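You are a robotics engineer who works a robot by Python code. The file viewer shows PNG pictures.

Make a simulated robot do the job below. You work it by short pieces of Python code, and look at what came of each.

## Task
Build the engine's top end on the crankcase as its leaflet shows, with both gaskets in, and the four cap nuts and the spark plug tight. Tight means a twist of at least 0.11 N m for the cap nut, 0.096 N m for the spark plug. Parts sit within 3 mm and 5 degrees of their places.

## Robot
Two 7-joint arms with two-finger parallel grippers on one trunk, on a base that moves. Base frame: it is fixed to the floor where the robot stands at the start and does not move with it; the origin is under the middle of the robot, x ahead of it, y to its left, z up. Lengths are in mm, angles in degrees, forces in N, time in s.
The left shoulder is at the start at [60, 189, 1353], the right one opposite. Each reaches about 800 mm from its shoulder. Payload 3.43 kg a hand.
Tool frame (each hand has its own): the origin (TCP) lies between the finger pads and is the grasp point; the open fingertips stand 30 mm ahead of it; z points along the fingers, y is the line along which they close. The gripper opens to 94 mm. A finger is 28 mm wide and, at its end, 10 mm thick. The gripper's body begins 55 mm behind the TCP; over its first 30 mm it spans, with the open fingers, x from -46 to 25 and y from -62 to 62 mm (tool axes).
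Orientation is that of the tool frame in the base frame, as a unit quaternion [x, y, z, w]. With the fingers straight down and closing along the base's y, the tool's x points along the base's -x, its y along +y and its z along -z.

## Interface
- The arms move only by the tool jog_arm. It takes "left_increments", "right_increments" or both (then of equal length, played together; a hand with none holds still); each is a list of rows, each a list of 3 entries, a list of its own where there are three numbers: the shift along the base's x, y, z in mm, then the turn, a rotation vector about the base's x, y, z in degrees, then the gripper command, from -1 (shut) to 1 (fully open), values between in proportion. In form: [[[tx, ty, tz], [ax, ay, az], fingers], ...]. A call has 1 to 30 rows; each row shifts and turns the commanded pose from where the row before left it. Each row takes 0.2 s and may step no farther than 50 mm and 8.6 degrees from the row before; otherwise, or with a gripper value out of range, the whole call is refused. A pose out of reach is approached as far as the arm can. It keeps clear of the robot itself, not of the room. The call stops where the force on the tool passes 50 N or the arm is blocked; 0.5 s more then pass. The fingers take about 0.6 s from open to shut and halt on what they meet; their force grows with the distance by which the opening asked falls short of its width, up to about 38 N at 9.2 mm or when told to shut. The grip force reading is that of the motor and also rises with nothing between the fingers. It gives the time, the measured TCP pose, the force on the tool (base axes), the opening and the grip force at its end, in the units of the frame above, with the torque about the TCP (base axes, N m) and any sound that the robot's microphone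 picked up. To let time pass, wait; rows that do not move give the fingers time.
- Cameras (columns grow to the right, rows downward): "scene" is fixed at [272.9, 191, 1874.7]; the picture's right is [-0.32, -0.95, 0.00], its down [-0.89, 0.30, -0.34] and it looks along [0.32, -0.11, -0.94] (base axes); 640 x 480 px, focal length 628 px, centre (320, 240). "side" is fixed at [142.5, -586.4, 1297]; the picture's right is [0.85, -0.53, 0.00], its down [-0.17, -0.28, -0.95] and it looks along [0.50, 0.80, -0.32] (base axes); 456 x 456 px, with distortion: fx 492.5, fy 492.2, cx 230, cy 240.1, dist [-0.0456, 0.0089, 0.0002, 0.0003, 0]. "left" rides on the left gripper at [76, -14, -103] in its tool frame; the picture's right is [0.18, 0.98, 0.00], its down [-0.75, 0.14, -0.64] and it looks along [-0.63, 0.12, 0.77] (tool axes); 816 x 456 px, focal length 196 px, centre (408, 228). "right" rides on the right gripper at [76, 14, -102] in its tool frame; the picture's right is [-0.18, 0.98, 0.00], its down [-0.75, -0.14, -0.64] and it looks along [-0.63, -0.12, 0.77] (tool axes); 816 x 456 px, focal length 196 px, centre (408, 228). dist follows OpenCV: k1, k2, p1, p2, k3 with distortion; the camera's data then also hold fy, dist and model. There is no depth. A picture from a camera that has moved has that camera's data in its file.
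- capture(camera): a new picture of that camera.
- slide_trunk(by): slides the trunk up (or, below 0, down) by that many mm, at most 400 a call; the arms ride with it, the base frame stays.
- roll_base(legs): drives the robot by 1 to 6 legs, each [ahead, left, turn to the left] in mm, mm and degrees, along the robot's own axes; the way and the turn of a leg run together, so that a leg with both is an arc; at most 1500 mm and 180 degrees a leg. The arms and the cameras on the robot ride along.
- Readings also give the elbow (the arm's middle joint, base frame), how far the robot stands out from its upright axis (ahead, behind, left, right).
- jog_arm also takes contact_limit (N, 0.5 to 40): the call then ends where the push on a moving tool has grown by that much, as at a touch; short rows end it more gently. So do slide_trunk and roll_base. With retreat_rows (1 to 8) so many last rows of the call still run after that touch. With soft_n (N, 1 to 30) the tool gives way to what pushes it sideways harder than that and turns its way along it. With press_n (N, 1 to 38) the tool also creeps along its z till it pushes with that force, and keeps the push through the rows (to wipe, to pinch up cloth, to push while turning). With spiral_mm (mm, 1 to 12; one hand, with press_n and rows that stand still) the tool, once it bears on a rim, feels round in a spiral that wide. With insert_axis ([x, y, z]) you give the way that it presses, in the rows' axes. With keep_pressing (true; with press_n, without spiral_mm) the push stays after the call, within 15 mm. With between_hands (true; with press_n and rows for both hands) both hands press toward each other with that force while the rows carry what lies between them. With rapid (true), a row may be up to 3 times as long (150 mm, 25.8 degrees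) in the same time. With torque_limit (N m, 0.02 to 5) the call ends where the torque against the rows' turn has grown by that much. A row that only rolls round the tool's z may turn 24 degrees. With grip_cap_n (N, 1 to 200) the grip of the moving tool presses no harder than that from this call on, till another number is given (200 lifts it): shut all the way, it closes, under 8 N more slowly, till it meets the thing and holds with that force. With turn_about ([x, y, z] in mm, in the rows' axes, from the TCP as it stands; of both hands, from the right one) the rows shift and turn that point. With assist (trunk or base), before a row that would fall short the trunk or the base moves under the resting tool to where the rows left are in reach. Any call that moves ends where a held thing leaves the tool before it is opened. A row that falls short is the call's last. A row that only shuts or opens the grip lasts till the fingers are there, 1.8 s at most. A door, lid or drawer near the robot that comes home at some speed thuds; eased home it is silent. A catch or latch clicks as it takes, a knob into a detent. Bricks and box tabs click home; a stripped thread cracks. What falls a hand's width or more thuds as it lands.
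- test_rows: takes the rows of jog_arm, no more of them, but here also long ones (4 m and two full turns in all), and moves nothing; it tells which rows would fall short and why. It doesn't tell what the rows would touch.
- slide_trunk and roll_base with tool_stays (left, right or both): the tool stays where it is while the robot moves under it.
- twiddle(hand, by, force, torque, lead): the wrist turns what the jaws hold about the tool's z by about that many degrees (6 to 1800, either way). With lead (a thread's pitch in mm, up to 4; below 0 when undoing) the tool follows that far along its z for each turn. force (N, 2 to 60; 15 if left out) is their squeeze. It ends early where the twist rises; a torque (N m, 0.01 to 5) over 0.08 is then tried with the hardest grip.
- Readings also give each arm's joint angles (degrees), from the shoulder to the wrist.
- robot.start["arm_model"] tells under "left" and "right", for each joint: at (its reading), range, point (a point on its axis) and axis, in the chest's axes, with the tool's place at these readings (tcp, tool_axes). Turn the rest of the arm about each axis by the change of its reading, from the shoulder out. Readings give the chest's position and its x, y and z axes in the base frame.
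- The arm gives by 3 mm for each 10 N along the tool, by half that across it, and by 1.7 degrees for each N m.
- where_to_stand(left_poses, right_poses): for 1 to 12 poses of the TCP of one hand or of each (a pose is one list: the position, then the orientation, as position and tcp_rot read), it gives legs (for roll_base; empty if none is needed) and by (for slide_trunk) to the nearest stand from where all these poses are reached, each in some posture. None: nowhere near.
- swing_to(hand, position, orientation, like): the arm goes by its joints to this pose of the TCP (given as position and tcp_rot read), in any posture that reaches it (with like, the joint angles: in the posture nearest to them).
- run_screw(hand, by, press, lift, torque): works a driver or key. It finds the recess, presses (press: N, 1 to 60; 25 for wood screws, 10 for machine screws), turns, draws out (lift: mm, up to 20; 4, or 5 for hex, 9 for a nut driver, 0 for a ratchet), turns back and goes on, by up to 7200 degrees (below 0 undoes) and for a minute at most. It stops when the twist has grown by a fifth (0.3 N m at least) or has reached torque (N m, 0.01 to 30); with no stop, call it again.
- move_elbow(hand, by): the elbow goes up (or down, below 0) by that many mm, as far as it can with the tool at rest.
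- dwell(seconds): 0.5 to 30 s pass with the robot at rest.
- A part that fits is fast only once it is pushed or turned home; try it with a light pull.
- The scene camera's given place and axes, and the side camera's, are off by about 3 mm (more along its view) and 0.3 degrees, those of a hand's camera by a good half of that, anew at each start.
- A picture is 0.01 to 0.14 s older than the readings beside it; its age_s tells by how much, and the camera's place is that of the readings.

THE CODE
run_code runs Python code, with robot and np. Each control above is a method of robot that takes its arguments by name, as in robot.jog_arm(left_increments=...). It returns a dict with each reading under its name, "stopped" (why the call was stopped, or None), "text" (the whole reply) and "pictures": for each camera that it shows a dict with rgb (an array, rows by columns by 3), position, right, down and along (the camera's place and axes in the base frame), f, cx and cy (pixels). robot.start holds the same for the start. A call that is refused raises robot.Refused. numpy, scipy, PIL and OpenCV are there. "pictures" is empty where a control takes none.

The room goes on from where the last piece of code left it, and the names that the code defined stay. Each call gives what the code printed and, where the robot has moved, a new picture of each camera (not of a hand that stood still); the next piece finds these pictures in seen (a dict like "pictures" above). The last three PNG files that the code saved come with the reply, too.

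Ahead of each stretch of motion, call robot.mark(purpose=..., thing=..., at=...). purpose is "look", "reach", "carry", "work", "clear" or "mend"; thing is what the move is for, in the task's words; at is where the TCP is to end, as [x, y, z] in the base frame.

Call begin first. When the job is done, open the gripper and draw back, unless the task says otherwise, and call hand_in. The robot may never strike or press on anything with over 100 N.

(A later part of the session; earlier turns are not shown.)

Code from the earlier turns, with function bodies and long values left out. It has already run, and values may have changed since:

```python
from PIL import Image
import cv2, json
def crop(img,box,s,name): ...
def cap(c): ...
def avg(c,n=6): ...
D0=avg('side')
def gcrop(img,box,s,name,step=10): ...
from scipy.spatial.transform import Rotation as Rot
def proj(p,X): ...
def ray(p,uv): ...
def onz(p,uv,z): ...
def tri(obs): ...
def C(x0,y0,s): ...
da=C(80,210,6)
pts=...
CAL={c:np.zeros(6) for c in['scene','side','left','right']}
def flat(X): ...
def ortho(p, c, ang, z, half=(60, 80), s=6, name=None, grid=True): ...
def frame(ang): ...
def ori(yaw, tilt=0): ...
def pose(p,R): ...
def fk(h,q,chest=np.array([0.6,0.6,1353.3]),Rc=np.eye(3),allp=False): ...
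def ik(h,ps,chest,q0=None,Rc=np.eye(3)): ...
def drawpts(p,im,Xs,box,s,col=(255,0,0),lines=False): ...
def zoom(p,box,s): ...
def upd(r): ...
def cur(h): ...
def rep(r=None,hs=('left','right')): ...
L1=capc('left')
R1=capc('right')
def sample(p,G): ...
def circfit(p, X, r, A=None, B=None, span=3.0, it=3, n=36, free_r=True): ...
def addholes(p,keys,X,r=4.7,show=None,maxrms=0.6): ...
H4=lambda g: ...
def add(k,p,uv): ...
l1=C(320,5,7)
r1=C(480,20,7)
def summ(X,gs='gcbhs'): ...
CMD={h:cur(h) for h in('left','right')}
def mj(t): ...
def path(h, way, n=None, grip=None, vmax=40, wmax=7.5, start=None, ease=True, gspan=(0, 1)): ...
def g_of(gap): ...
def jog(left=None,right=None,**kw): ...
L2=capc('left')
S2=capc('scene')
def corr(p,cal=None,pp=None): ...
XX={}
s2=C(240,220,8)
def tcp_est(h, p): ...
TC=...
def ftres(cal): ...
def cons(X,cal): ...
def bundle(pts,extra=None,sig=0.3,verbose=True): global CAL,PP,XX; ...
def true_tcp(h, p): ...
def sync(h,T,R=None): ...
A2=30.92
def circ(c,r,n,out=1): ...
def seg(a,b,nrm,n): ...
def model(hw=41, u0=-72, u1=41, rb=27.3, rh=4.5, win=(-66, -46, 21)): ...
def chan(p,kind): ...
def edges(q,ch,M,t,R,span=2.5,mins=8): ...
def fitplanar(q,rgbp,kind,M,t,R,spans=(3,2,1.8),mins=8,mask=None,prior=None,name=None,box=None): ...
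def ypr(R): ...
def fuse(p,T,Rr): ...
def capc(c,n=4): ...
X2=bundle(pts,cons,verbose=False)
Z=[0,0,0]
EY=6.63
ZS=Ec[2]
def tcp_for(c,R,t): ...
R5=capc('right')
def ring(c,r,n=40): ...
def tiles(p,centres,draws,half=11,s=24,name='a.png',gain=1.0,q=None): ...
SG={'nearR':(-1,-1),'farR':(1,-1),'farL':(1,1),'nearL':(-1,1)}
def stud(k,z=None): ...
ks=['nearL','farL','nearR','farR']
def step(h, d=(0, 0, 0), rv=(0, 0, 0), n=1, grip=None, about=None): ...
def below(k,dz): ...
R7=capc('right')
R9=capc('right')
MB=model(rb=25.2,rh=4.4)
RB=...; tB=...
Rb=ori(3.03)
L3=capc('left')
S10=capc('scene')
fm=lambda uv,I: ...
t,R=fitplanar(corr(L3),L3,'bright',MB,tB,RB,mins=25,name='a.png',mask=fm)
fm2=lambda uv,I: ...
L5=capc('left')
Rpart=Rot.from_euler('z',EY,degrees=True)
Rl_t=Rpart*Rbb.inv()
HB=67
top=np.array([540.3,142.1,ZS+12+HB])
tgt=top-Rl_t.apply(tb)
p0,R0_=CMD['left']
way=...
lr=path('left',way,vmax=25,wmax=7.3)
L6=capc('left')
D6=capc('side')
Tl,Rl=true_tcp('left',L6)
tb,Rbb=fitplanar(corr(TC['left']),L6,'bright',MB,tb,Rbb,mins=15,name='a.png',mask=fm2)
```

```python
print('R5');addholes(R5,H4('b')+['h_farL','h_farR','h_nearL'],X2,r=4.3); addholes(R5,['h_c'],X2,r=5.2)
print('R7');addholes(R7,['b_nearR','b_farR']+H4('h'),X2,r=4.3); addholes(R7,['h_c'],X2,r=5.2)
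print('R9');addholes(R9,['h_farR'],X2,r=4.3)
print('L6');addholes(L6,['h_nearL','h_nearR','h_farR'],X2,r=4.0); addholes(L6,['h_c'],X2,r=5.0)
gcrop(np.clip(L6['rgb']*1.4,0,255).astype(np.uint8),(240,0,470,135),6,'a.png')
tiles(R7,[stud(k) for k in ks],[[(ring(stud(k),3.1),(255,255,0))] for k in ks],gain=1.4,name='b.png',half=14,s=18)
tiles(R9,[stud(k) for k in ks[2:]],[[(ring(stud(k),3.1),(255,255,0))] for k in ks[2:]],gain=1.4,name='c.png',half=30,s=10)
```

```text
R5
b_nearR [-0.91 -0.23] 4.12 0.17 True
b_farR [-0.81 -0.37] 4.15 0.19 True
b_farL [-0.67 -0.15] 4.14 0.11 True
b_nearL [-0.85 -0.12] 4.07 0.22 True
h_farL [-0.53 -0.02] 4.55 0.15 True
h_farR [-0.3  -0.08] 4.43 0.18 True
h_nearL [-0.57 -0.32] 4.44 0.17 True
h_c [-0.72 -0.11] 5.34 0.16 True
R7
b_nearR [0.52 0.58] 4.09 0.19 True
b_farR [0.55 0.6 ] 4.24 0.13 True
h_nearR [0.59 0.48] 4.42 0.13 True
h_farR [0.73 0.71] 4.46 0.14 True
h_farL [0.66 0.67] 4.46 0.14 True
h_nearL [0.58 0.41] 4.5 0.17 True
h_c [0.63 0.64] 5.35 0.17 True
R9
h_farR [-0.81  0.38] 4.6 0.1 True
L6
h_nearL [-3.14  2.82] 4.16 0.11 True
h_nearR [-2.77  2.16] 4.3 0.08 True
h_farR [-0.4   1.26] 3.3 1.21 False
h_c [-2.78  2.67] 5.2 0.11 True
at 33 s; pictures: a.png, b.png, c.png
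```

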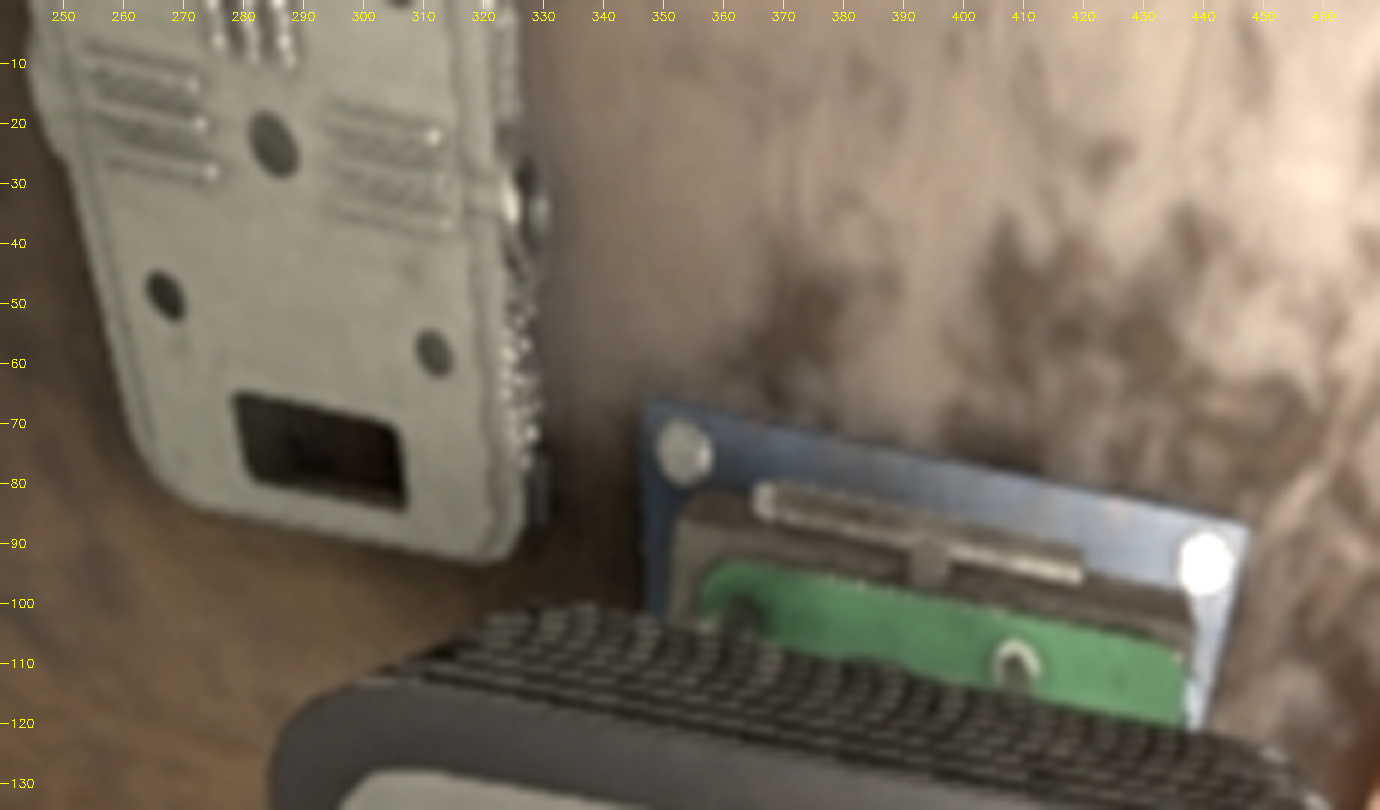

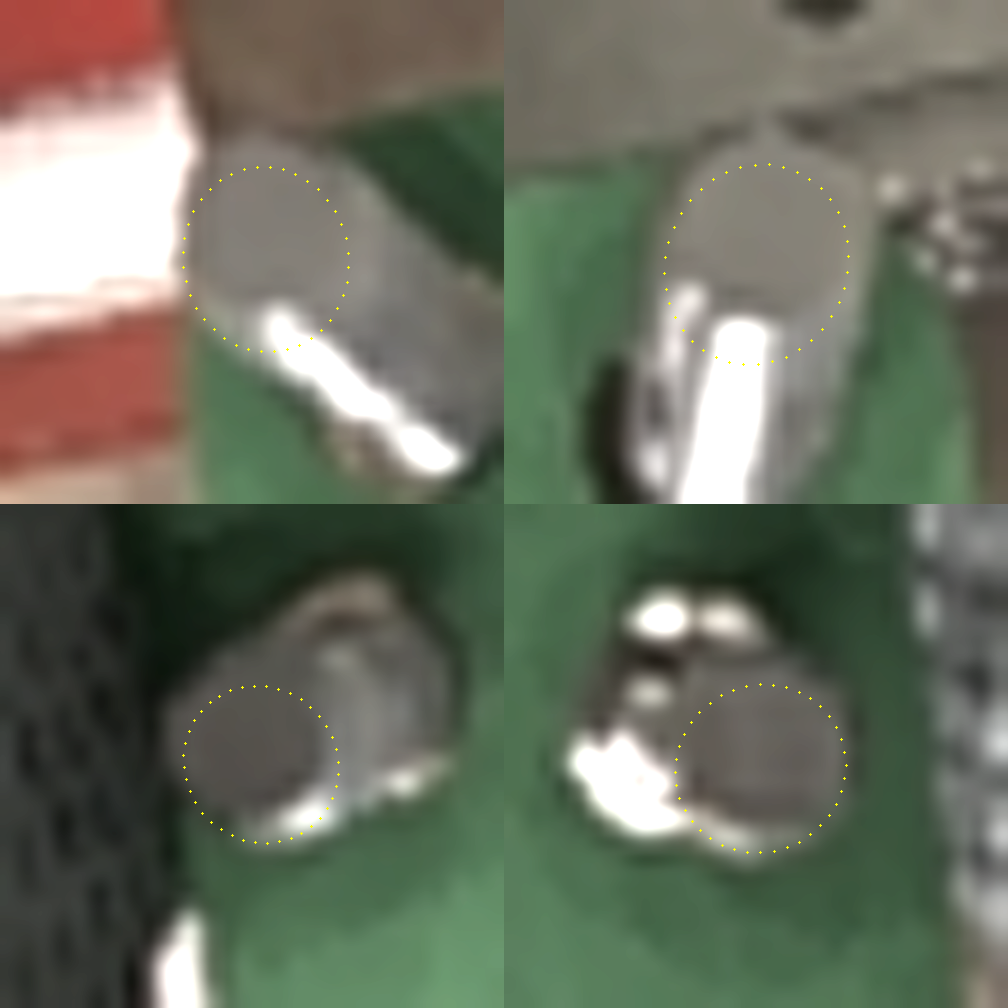

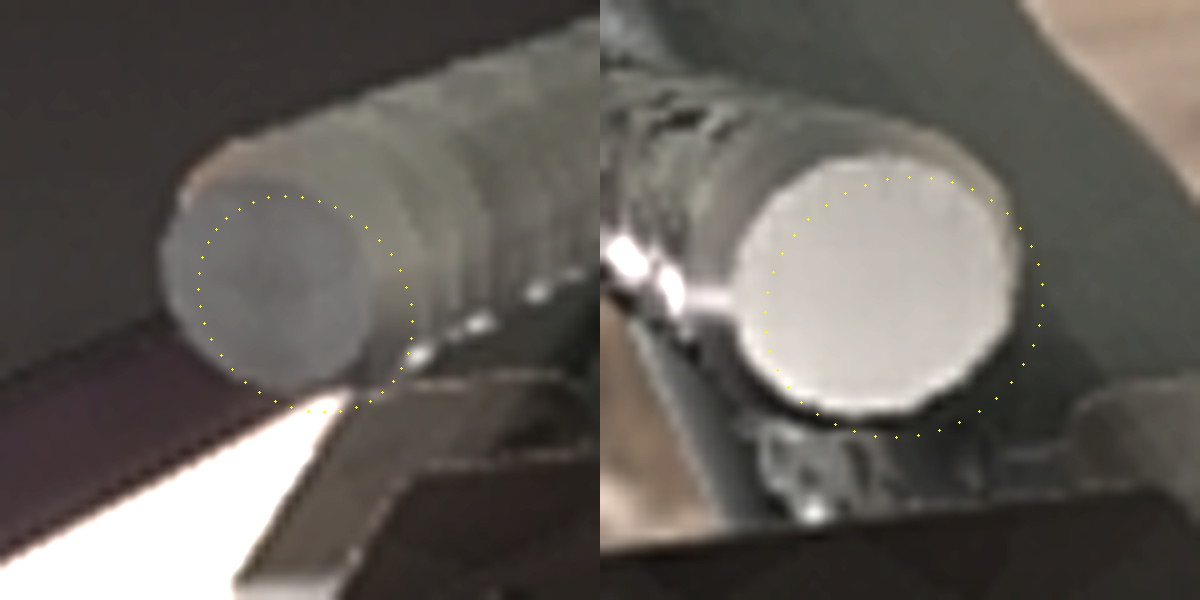

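```python
def tile_uv(p,c,half,s,X,Y):
    u=proj(corr(p),c)[0]; return np.array([int(u[0])-half+X/s,int(u[1])-half+Y/s])
o={'nearR':tile_uv(R9,stud('nearR'),30,10,268,285),'farR':tile_uv(R9,stud('farR'),30,10,875-600,286)}
o7={'nearL':tile_uv(R7,stud('nearL'),14,18,262,228),'farL':tile_uv(R7,stud('farL'),14,18,762-504,228),'nearR':tile_uv(R7,stud('nearR'),14,18,248,750-504),'farR':tile_uv(R7,stud('farR'),14,18,765-504,745-504)}
for k,v in o.items(): add('s_'+k,R9,v)
for k,v in o7.items(): add('s_'+k,R7,v)
# gasket on the deck in R9 and L6: its holes are the stud feet
def addring(p,k,r):
    Xc,rr,e=circfit(p,XX[k],r); print(k,Xc-XX[k],rr,e); return proj(corr(p),Xc)[0]
l6=C(240,0,6)
add('sb_farR',L6,l6(1016,665))
add('bolt_fl',L6,l6(684,454)); add('bolt_fl',S2,s2(130,536)); add('bolt_fl',L1,l1(759,718)); add('bolt_fl',L2,C(260,60,5)(121,720))
add('bolt_fr',L6,l6(1206,564)); add('bolt_fr',D0,da(1050,786)); add('bolt_fr',R1,r1(137,737))
for p,(t_,R_) in((L3,(t,R)),):
    pass
t3,R3_=fitplanar(corr(L3),L3,'bright',MB,tB,RB,mins=25,mask=fm)
for k,(a,b) in zip(H4('b'),((1,1),(-1,1),(-1,-1),(1,-1))): add(k,L3,proj(corr(L3),t3+R3_.apply([a*A2,b*A2,0]))[0])
X3=bundle(pts,cons,verbose=False); summ(X3)
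for k in['h_nearL','h_nearR','h_c','sb_farR','bolt_fl','bolt_fr']+H4('s'): print(k,X3[k],[(o[0]['cam'][:2],np.round(proj(corr(o[0]),X3[k])[0]-o[1],1).tolist()) for o in pts[k]])
Tl,Rl=true_tcp('left',L6)
tb,Rbb=fitplanar(corr(TC['left']),L6,'bright',MB,tb,Rbb,mins=15,mask=fm2); cb=Tl+Rl.apply(tb); Rw=Rl*Rbb; print(tb,cb,ypr(Rw),'bottom',cb+Rw.apply([0,0,-HB]))
print(np.array(ftres(CAL))*0.6)
```

```text
fit n 154 rms px 0.23 bias 0.23 groups [0.08, 0.28, 0.11, 0.16, 0.08, 0.45, 0.18, 0.14, 0.36, 0.97, 0.45, 0.41, None]
scene [-4.98  2.05  4.1  -0.18 -0.17 -0.13]
side [ 1.05  0.63  6.7  -0.08  0.01  0.13]
left [-0.79 -0.14 -3.57  0.04  0.02  0.05]
right [-0.68 -2.99  1.98  0.09 -0.1   0.1 ]
pic noise [('r', [0.64, 0.89, -0.37, -0.1, 0.03, 0.04]), ('r', [-0.66, 0.46, -0.09, -0.02, -0.02, -0.01]), ('r', [0.99, -0.18, 0.39, 0.02, 0.01, 0.06]), ('r', [-0.04, -0.24, 0.05, -0.01, 0.07, -0.01]), ('l', [0.42, -0.09, -0.7, 0.01, 0.03, -0.07]), ('l', [0.23, -0.39, -0.32, 0.01, -0.0, -0.01]), ('l', [0.24, -0.26, -0.19, 0.02, 0.02, 0.01]), ('r', [0.12, -0.37, 0.17, 0.01, -0.0, 0.03]), ('r', [-0.24, 0.52, 0.43, 0.03, -0.08, -0.07]), ('l', [-0.38, 0.38, 0.08, -0.02, -0.01, -0.03]), ('r', [0.24, 0.19, -0.12, 0.01, 0.02, -0.01]), ('l', [0.44, -0.55, 0.04, 0.04, 0.03, 0.17])]
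g [653.31 -55.63 835.02] [62.0, 61.9, 61.9, 62.0] 6.53 6.53
c [547.07 -87.57 835.21] [62.0, 62.0, 62.0, 61.9] 8.79 8.77
b [459.26 340.75 883.52] [62.0, 62.0, 62.0, 61.9] 3.04 3.05
h [615.42 302.3  851.87] [62.0, 62.0, 61.9, 62.0] 6.44 6.44
s [ 540.06  142.31 1034.55] [62.0, 62.0, 62.0, 61.9] 6.65 6.60
h_nearL [581.16 329.61 851.89] [('sc', [0.0, -0.0]), ('le', [0.0, 0.1]), ('ri', [-0.2, -0.1]), ('le', [-0.1, 0.0]), ('ri', [0.0, 0.1]), ('ri', [-0.1, -0.1]), ('ri', [-0.1, -0.1]), ('le', [0.3, -0.2])]
h_nearR [588.12 268.05 851.89] [('sc', [0.1, 0.1]), ('le', [0.1, -0.1]), ('le', [0.0, 0.1]), ('ri', [-0.1, -0.1]), ('le', [0.0, -0.2])]
h_c [615.42 302.25 851.89] [('sc', [0.0, 0.1]), ('le', [0.0, 0.1]), ('le', [0.0, 0.0]), ('ri', [0.0, -0.0]), ('ri', [-0.1, -0.0]), ('le', [0.2, -0.1])]
sb_farR [574.43 115.07 921.74] [('sc', [0.2, -0.8]), ('si', [0.1, 0.1]), ('le', [0.3, 0.0]), ('ri', [-0.2, -0.4]), ('le', [-0.3, 0.1])]
bolt_fl [583.02 211.76 827.27] [('le', [-0.1, 0.1]), ('sc', [-0.0, 0.0]), ('le', [-0.2, 0.1]), ('le', [0.0, -0.0])]
bolt_fr [599.86  64.21 827.69] [('le', [0.1, 0.1]), ('si', [0.1, 0.2]), ('ri', [0.5, 0.2])]
s_nearR [ 512.83  107.96 1034.52] [('si', [-0.0, -0.0]), ('ri', [0.4, 0.1]), ('le', [0.2, -0.0]), ('le', [0.0, 0.0]), ('sc', [-0.1, -0.1]), ('ri', [0.0, 0.1]), ('ri', [0.3, -0.2])]
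s_farR [ 574.4   115.13 1034.56] [('si', [0.2, -0.1]), ('le', [-0.1, -0.2]), ('sc', [-0.1, -0.1]), ('ri', [-0.0, -0.1]), ('ri', [0.0, 0.2])]
s_farL [ 567.26  176.67 1034.47] [('si', [0.1, 0.0]), ('ri', [0.0, 0.3]), ('le', [0.1, -0.4]), ('ri', [0.1, 0.4]), ('sc', [-0.1, -0.2]), ('ri', [0.0, 0.2])]
s_nearL [ 505.74  169.5  1034.65] [('si', [-0.2, 0.1]), ('ri', [0.2, 0.5]), ('le', [0.1, -0.3]), ('le', [0.5, 0.0]), ('ri', [-0.3, -0.1]), ('sc', [0.1, 0.2]), ('ri', [-0.1, -0.0])]
fit n 107 rms px 0.28 bias 0.28 groups [0.13, 0.42, 0.19, 0.28, 0.49, None, 0.1, 0.11, 0.37, 0.39, None, 0.6, None]
[ -0.88 -33.59  18.77] [ 541.36  141.33 1112.16] yaw 6.38 normal [-0.09  0.21] bottom [ 541.46  141.09 1045.16]
[-1.02 -0.12  0.08 -0.5   0.17  0.41 -0.19 -1.57  0.4  -0.16  0.22  1.15 -0.99  0.02 -0.91 -0.  ]
at 33 s; pictures: none, as the robot has not moved
```

```python
Ec=np.mean([X3[k] for k in H4('s')],0); ZS=Ec[2]; A2=31.0; EY=6.62; ex,ey=frame(EY); ZD=921.7
def rrect(hw,u0,u1,r,n=8):
    P=[]
    for (cx0,cy0,a0) in((hw-r,u1-r,0),(-hw+r,u1-r,90),(-hw+r,u0+r,180),(hw-r,u0+r,270)):
        for a in np.radians(np.linspace(a0,a0+90,n)): P.append([cx0+r*np.cos(a),cy0+r*np.sin(a),0])
    return np.array(P)
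def poly(q,im,Xs,box,s,col):
    uv=((proj(q,Xs)-box[:2])*s*8).astype(np.int32); cv2.polylines(im,[uv],True,col,1,cv2.LINE_AA,3)
box=(170,170,255,245);s=14
im=np.clip(zoom(D6,box,s)*1.8,0,255).astype(np.uint8); im0=im.copy(); q=corr(D6)
poly(q,im,cb+Rw.apply(rrect(41,-72,41,10)),box,s,(255,255,0))
poly(q,im,cb+Rw.apply(rrect(41,-72,41,10)+[0,0,-66]),box,s,(255,255,0))
poly(q,im,cb+Rw.apply(ring([0,0,0],25.2)),box,s,(255,255,0))
for k in ks:
    poly(q,im,cb+Rw.apply(ring([SG[k][0]*A2,SG[k][1]*A2,0],4.4)),box,s,(0,255,255)); poly(q,im,ring(stud(k),3.5),box,s,(0,255,0))
Image.fromarray(im).save('a.png');Image.fromarray(im0).save('b.png')
```

```text
at 33 s; pictures: a.png, b.png
```

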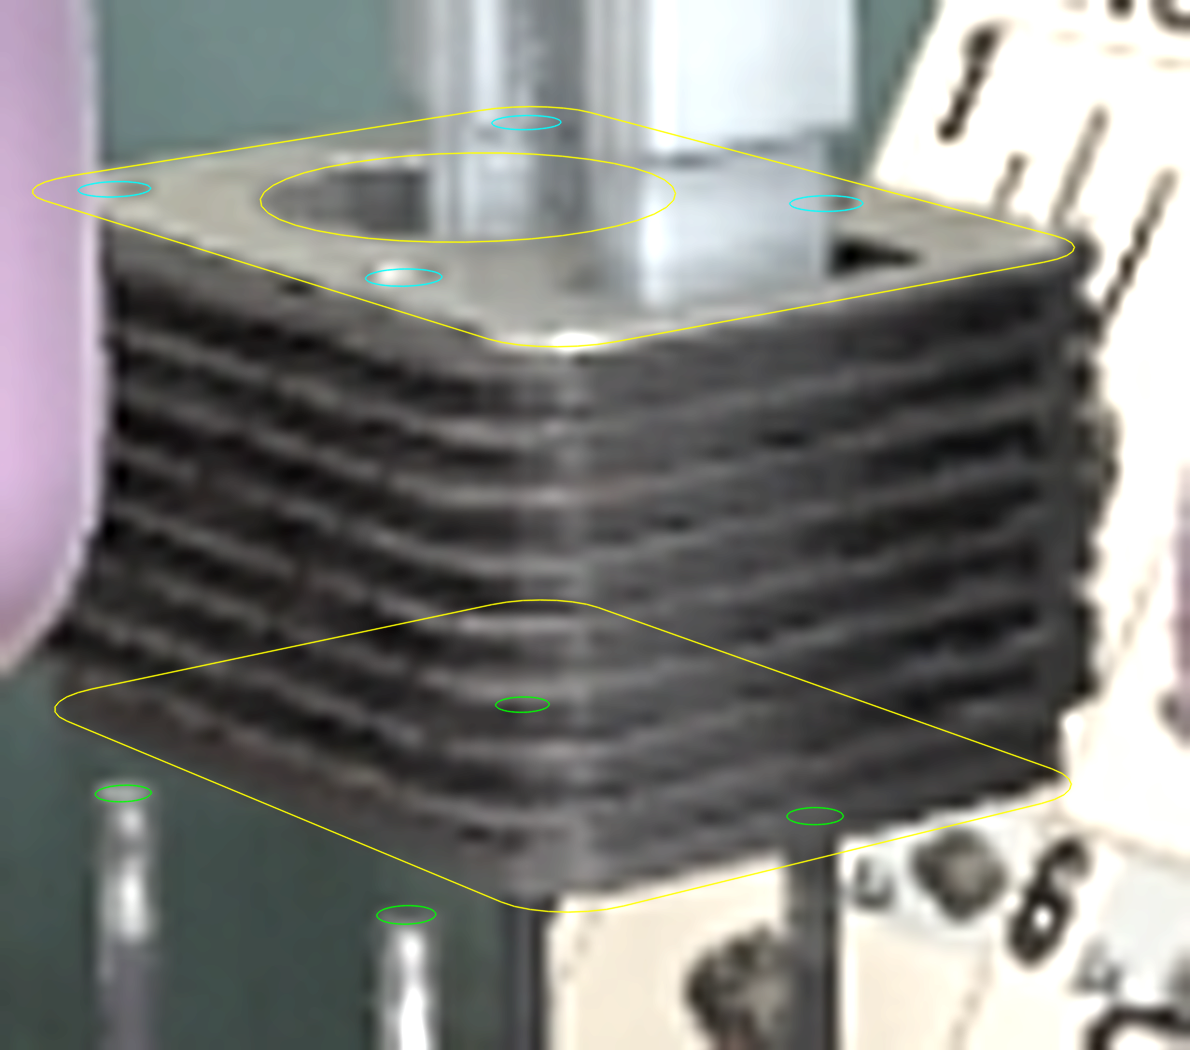

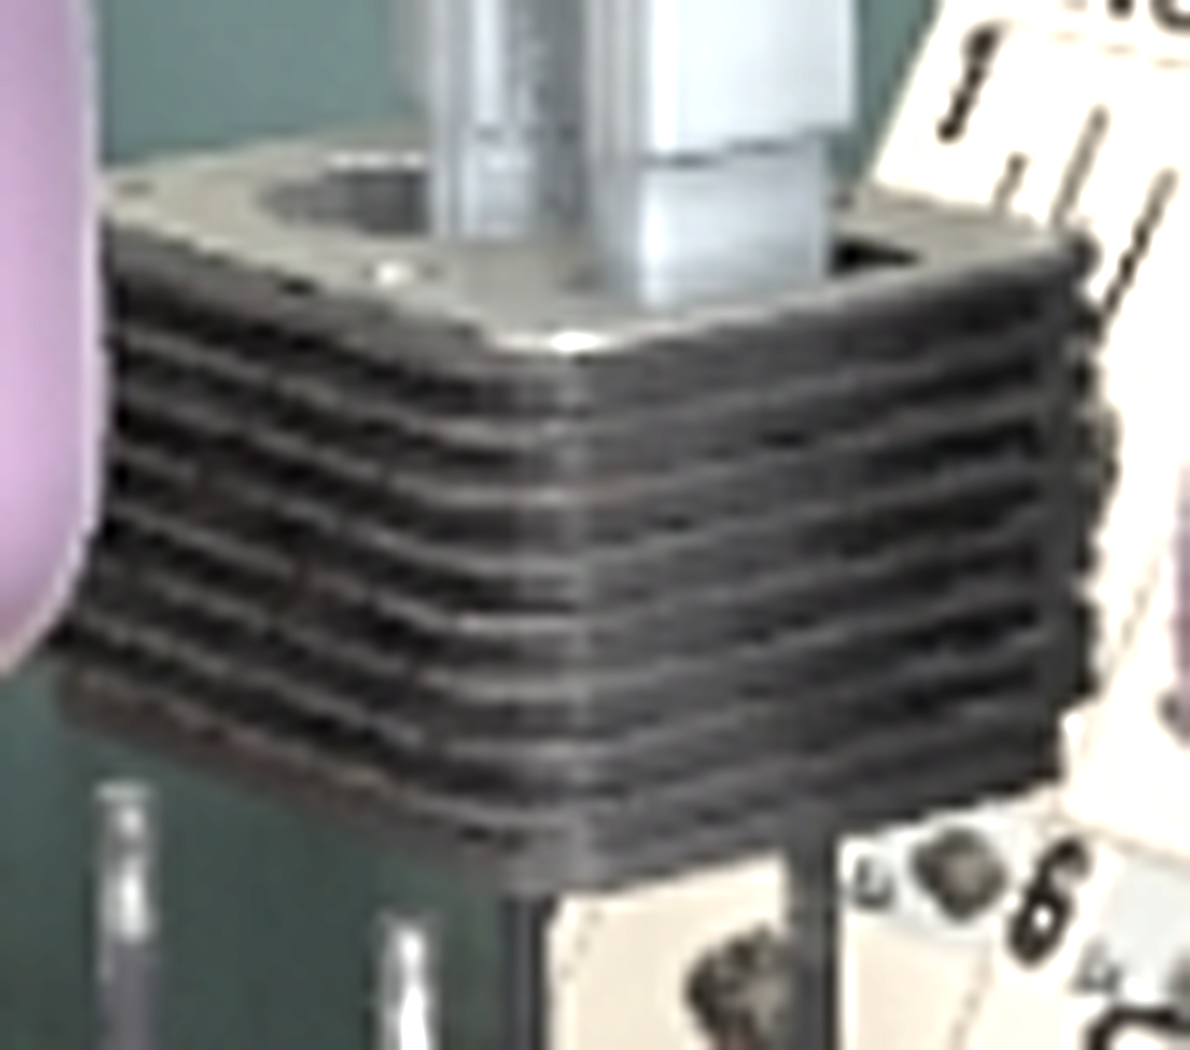

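```python
r=jog(left=step('left',(-1.2,1.0,-7),(0.15,0,0.22),n=2,about=cb+[0,0,-64])+step('left',(0,0,-20),n=6),contact_limit=5)
D7=capc('side'); gcrop(D7['rgb'],(160,170,270,310),7,'b.png')
```

```text
left cmd [ 543.61  109.38 1104.6 ] meas-cmd [-0.01 -0.48 -0.  ] [-0.04 -0.25 -0.34]
stopped: None | sound: {}
left [ 543.6  108.9 1104.6] yaw -174.27 z [0.0057, 0.0063, -1.0] F [-0.1, 0.4, -13.5] T [-0.26, 0.0, 0.0] gap 23.7 38.0 q [-21.2, 19.5, 32.9, 117.6, -2.9, 9.8, -150.2]
left joints allow a turn about the tool's z of: [20.0, -320.0]
at 36 s; pictures: scene, left, side, b.png
```

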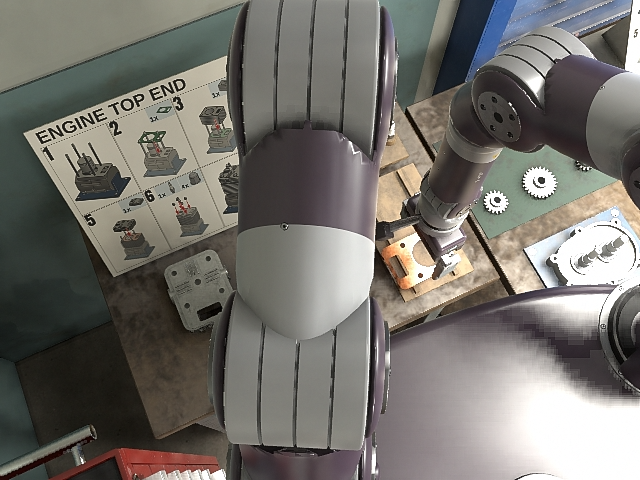

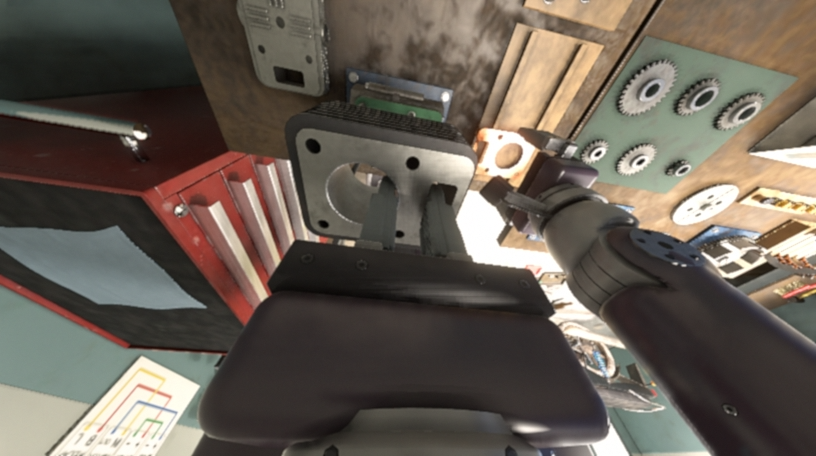

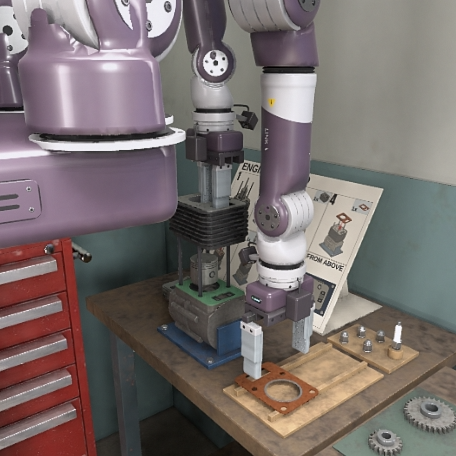

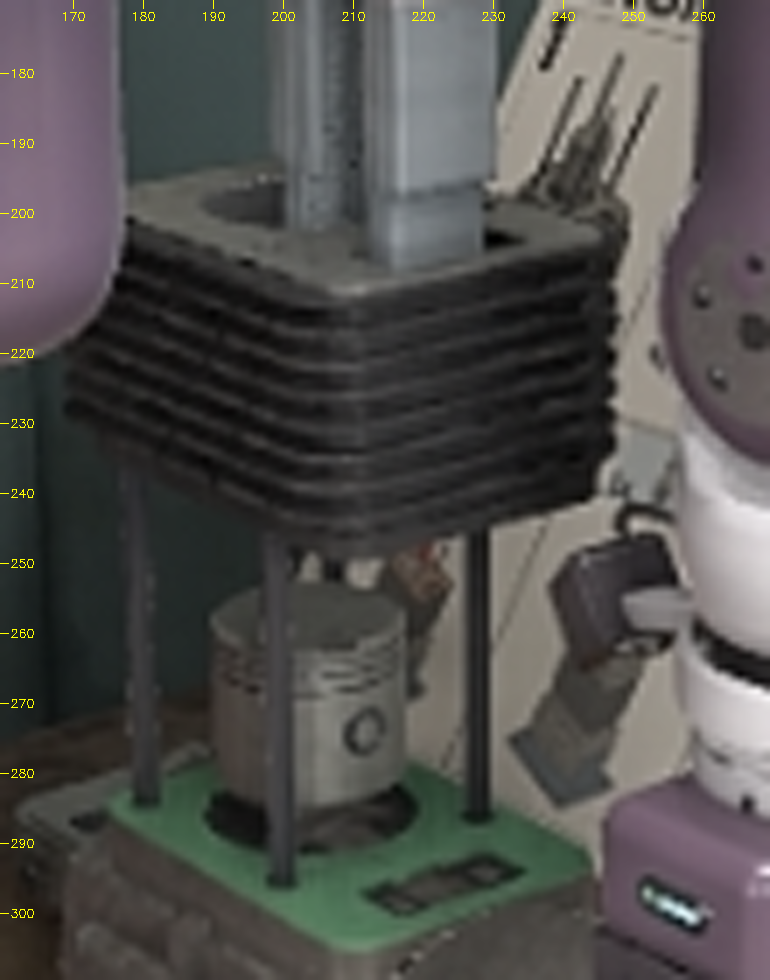

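```python
robot.mark(purpose='carry',thing='cylinder barrel',at=[543.6,109.2,1006])
r=jog(left=step('left',(0,0,-10),(0,0.25,0.15),n=2,about=[540.1,142.3,1020])+step('left',(0,0,-80),n=16)+step('left',(0,0,-12),n=6),contact_limit=7)
L7=capc('left');D7=capc('side'); gcrop(D7['rgb'],(160,200,270,330),7,'b.png')
```

```text
left cmd [ 543.3  107.1 1010.5] meas-cmd [0. 0. 0.] [0. 0. 0.]
stopped: stopped in row 23 (left hand): the force on the tool changed by as much as was asked; the commanded pose now lies on the row's line, as far along as the tool got | sound: {}
left [ 543.3  107.1 1010.5] yaw -173.69 z [-0.0007, 0.012, -0.9999] F [0.1, -0.2, -9.8] T [-0.25, -0.03, -0.02] gap 23.7 38.3 q [-21.4, 29.3, 50.0, 99.3, -19.0, 1.7, -133.3]
left joints allow a turn about the tool's z of: [180.0, -320.0]
stopped in row 23 (left hand): the force on the tool changed by as much as was asked; the commanded pose now lies on the row's line, as far along as the tool got
at 41 s; pictures: scene, left, side, b.png
```

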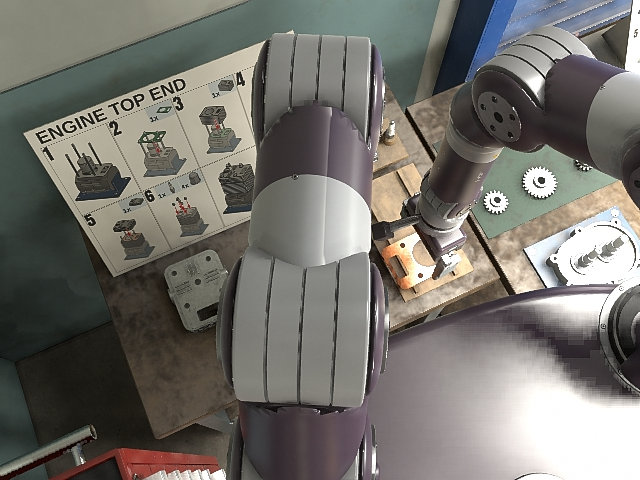

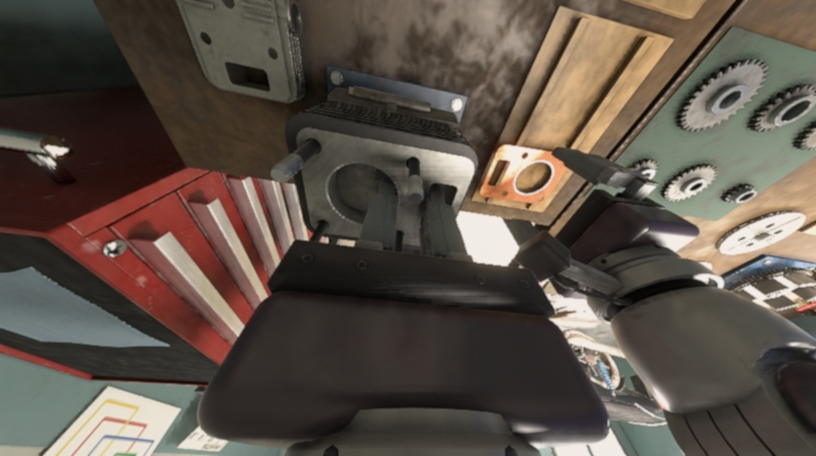

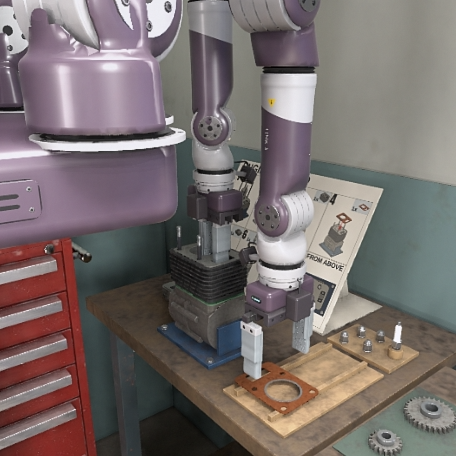

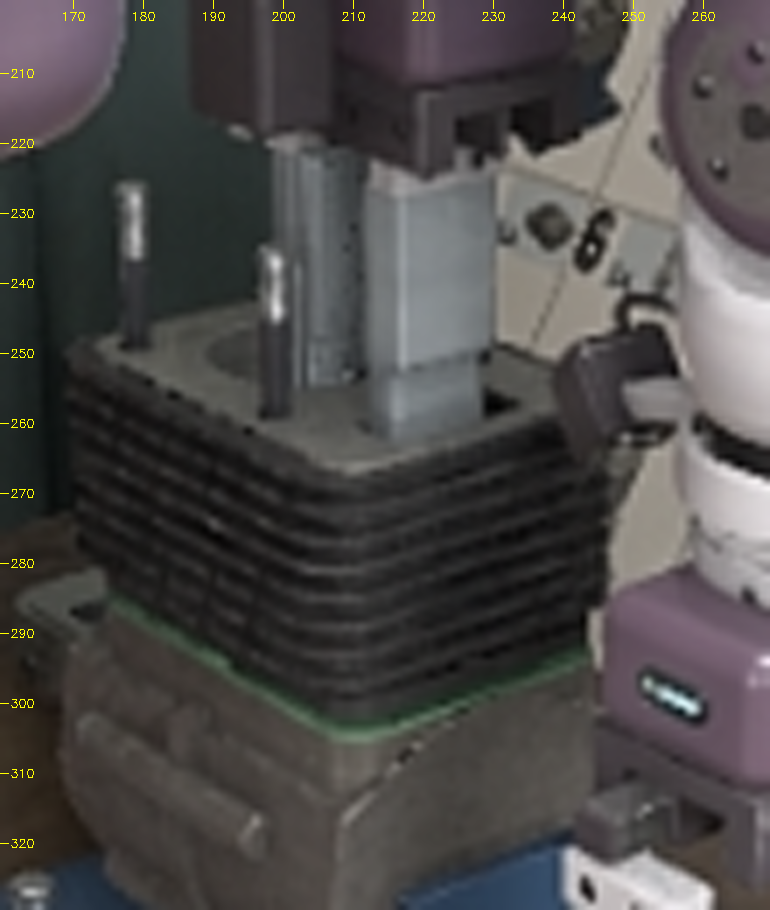

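```python
Tl,Rl=true_tcp('left',L7); cb=Tl+Rl.apply(tb); Rw=Rl*Rbb; print(cb,ypr(Rw))
box=(165,235,255,315);s=13
im=np.clip(zoom(D7,box,s)*1.8,0,255).astype(np.uint8); im0=im.copy(); q=corr(D7)
poly(q,im,cb+Rw.apply(rrect(41,-72,41,10)),box,s,(255,255,0))
poly(q,im,cb+Rw.apply(rrect(41,-72,41,10)+[0,0,-64]),box,s,(255,255,0))
poly(q,im,np.array([Ec[0],Ec[1],ZD+1.5])+Rpart.apply(rrect(41,-72,41,10)),box,s,(0,255,255))
Image.fromarray(im).save('a.png')
gcrop(np.clip(L7['rgb']*1.8,0,255).astype(np.uint8),(265,60,500,255),5,'b.png')
```

```text
[538.23 141.65 991.63] yaw 7.00 normal [-0.02 -0.47]
at 41 s; pictures: a.png, b.png
```

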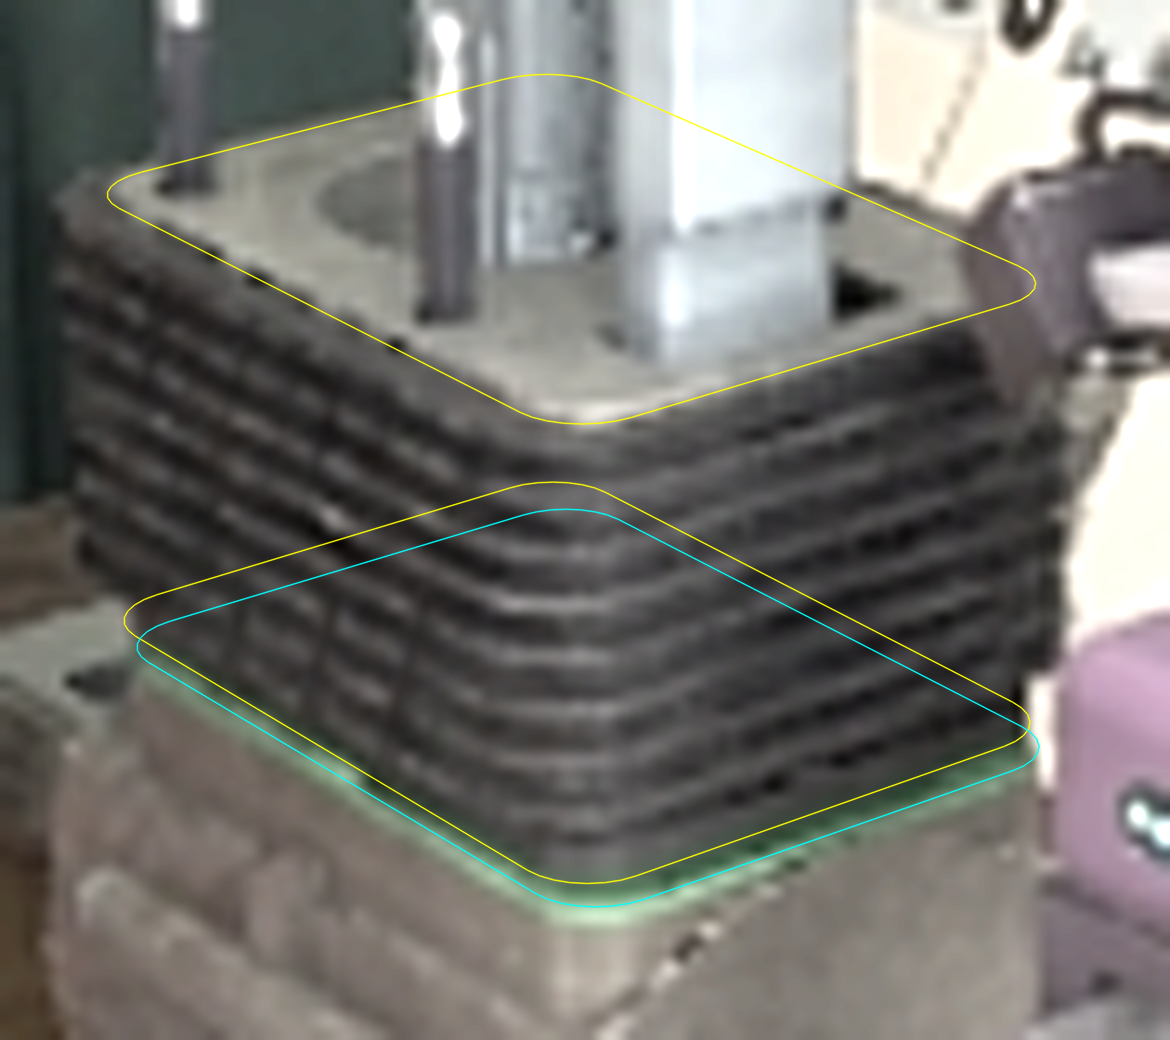

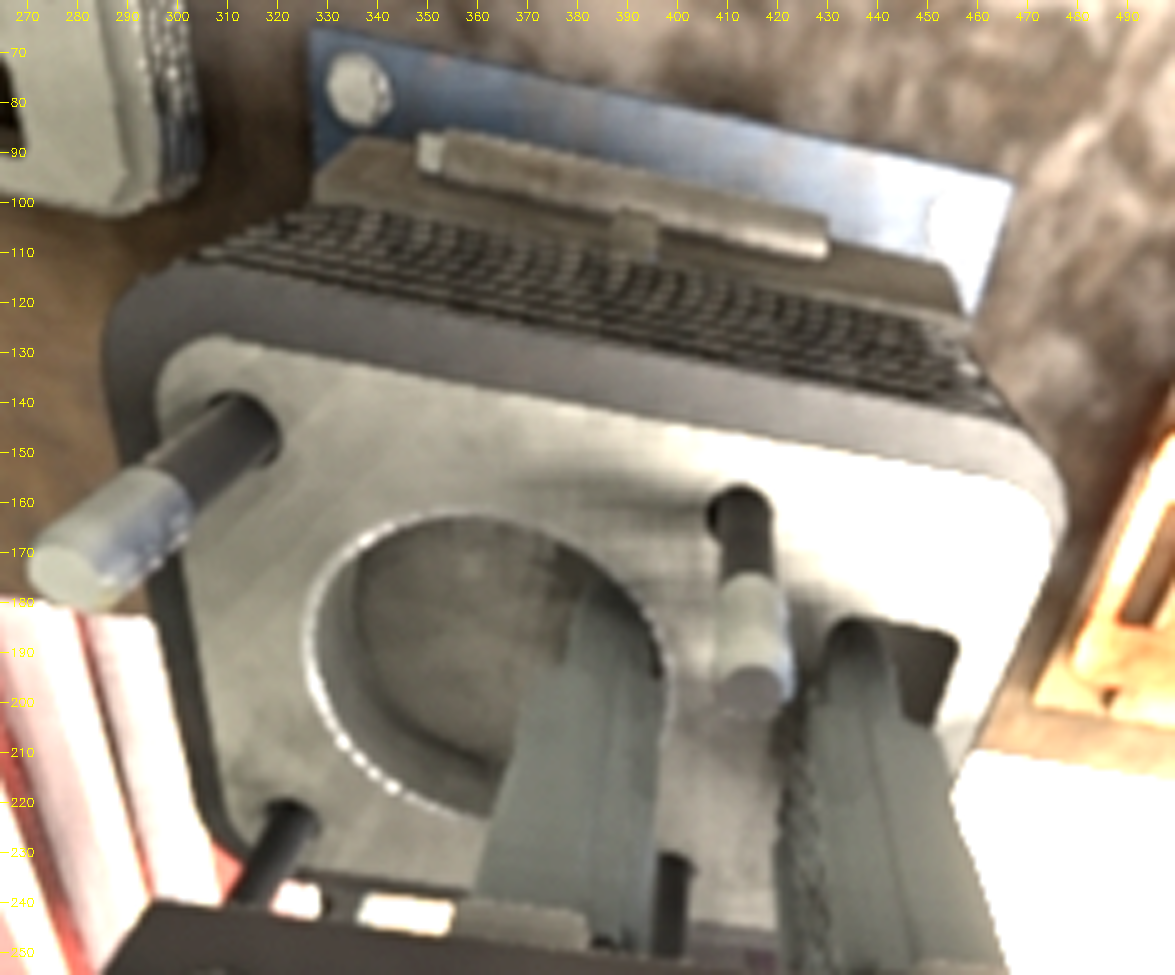

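```python
robot.mark(purpose='clear',thing='cylinder barrel',at=[543.3,107.5,1080])
r=jog(left=[[Z,Z,g_of(31)],[Z,Z,g_of(31)]])
L8=capc('left');D8=capc('side'); Tl,Rl=true_tcp('left',L8)
fm3=lambda uv,I:~((uv[:,1]>150)&(uv[:,0]>362)&(uv[:,0]<455))&(uv[:,1]<238)&((I<5)|(I>8))
tb2,Rb2=fitplanar(corr(TC['left']),L8,'bright',MB,tb+[0,0,3],Rbb,mins=15,mask=fm3,name='b.png'); print(tb2,Tl+Rl.apply(tb2),ypr(Rl*Rb2))
box=(165,235,255,315);s=13
im=np.clip(zoom(D8,box,s)*1.8,0,255).astype(np.uint8); q=corr(D8)
poly(q,im,np.array([Ec[0],Ec[1],ZD+1.5])+Rpart.apply(rrect(41,-72,41,10)),box,s,(0,255,255))
poly(q,im,np.array([Ec[0],Ec[1],ZD+1.5+65])+Rpart.apply(rrect(41,-72,41,10)),box,s,(0,255,255))
Image.fromarray(im).save('a.png')
```

```text
left cmd [ 543.3  107.1 1010.5] meas-cmd [0.5 0.4 0.2] [-0.11 -0.01  0.  ]
stopped: None | sound: {}
left [ 543.8  107.5 1010.7] yaw -173.69 z [-0.0006, 0.01, -0.9999] F [-0.3, 0.2, 0.3] T [0.01, 0.0, 0.02] gap 30.5 0.0 q [-21.2, 30.0, 48.8, 99.9, -18.7, 1.6, -133.8]
left joints allow a turn about the tool's z of: [180.0, -320.0]
fit n 61 rms px 0.20 bias 0.38 groups [0.19, 0.55, 0.32, 0.37, 0.35, None, None, None, None, 0.39, None, None, None]
[ -1.57 -33.05  22.39] [538.16 141.06 988.41] yaw 6.80 normal [-0.23  0.01]
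at 42 s; pictures: scene, left, side, b.png, a.png
```

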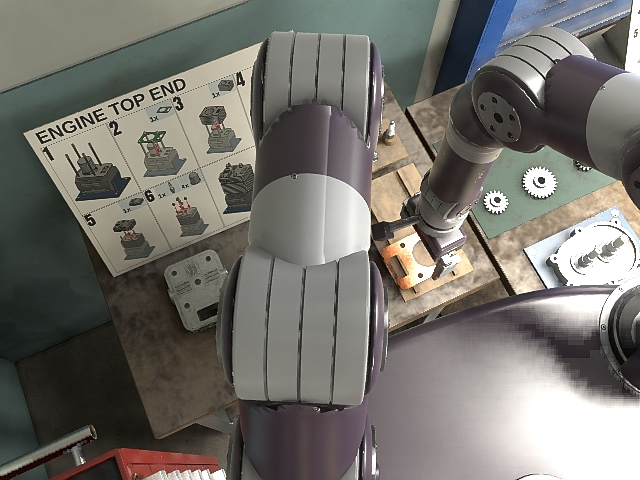

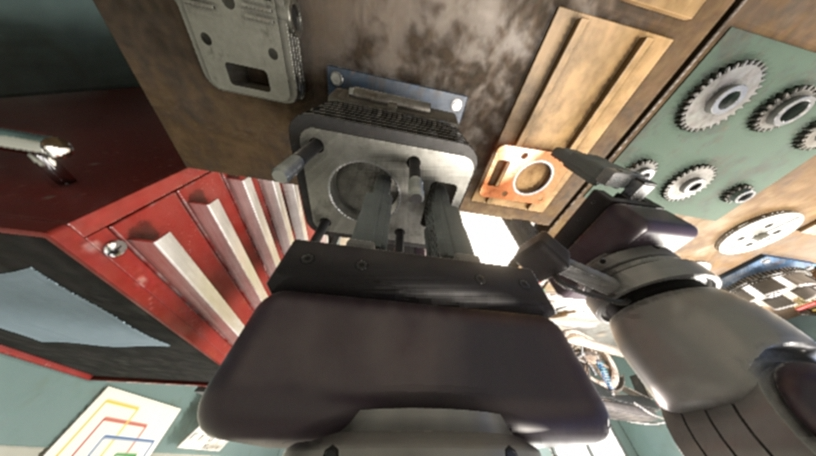

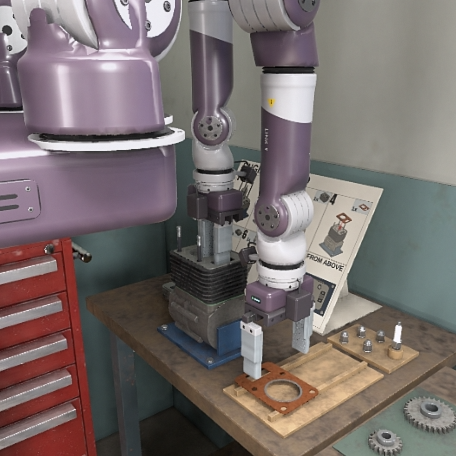

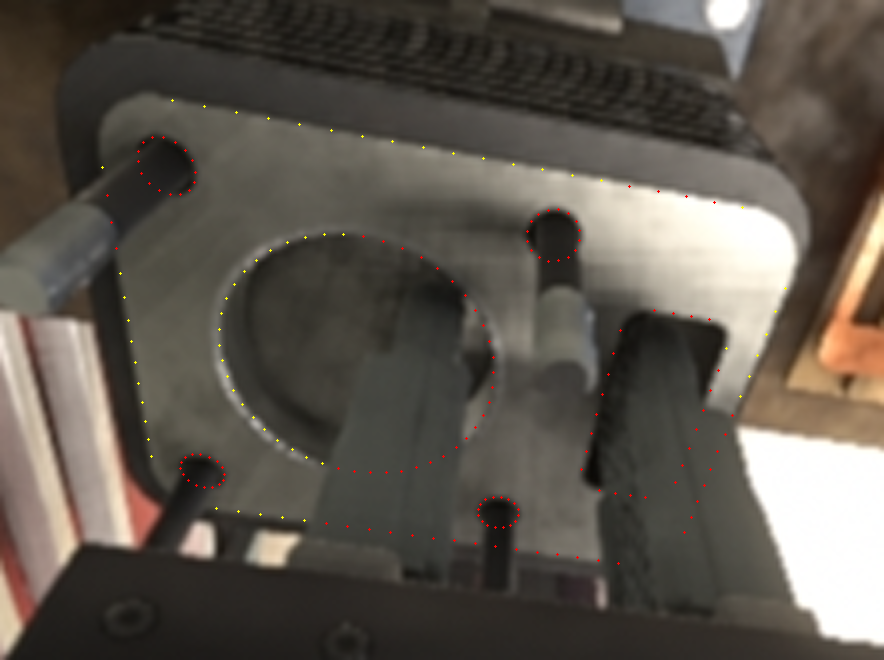

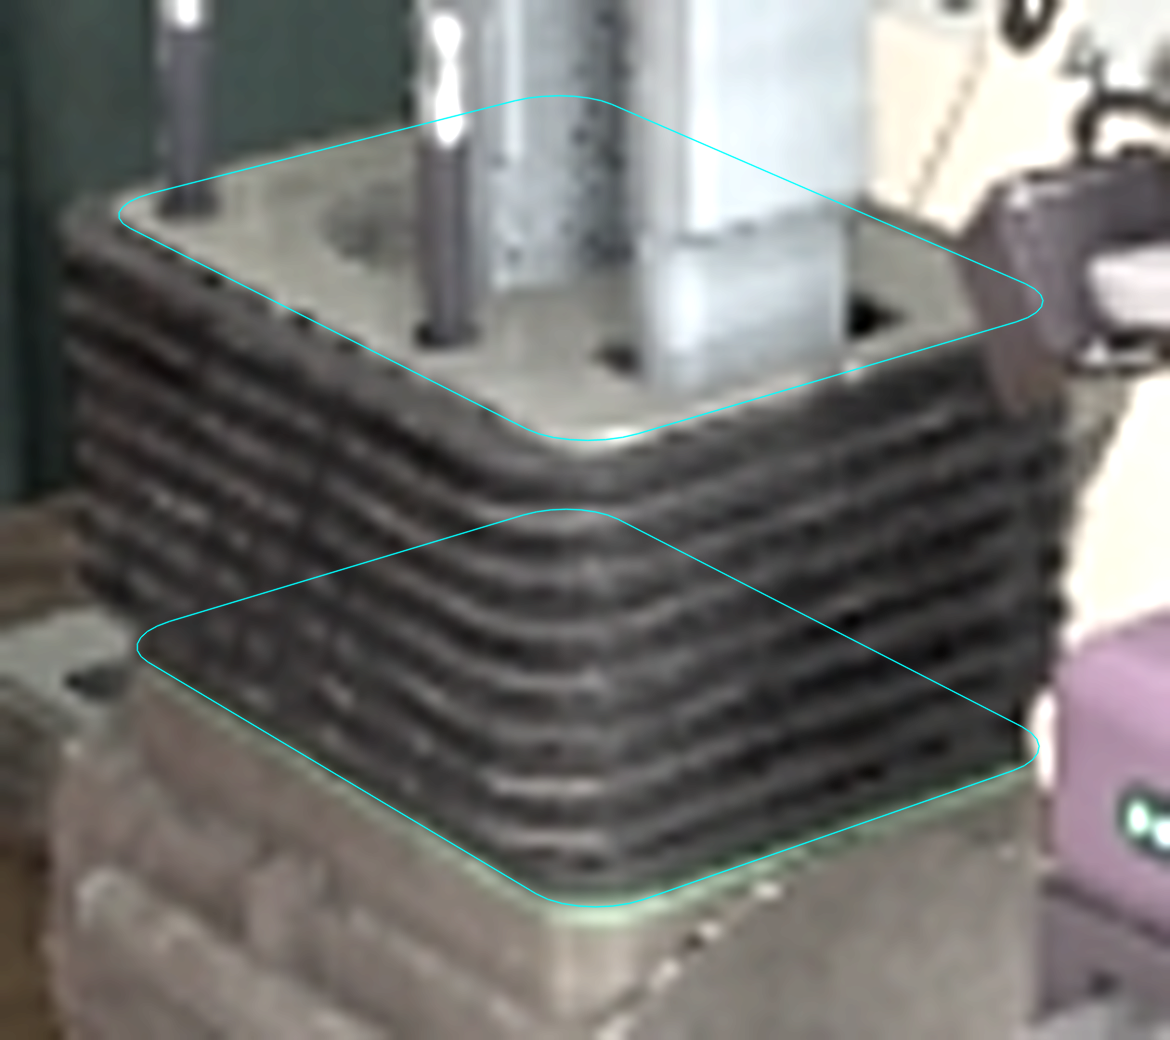

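```python
ZB=988.2
R11=capc('right')
Cc=np.mean([X3[k] for k in H4('c')],0)
MC=model(rb=25.0,rh=4.5)
tC,RC=fitplanar(corr(R11),R11,'bright',MC,Cc,Rot.from_euler('z',188.78,degrees=True),mins=20,name='a.png',prior=np.array([2,2,2,1,1,1])); print(Cc,tC,ypr(RC))
Tt,Rt=true_tcp('right',R11); print(Tt,cur('right')[0],CMD['right'][0],'tip in gasket frame',RC.inv().apply(Tt+Rt.apply([0,0,30])-tC))
```

```text
fit n 189 rms px 0.42 bias -0.09 groups [-0.04, 0.02, -0.3, 0.41, -0.33, 0.11, 0.18, -0.22, 0.01, 0.48, -0.33, 0.42, 0.47]
[547.07 -87.57 835.21] [547.37 -88.45 835.4 ] yaw -171.35 normal [ 0.13 -0.18]
[545.62 -73.75 910.36] [545.6 -74.2 910. ] [545.31 -74.04 910.28] tip in gasket frame [ -0.29 -15.07  44.91]
at 42 s; pictures: a.png
```

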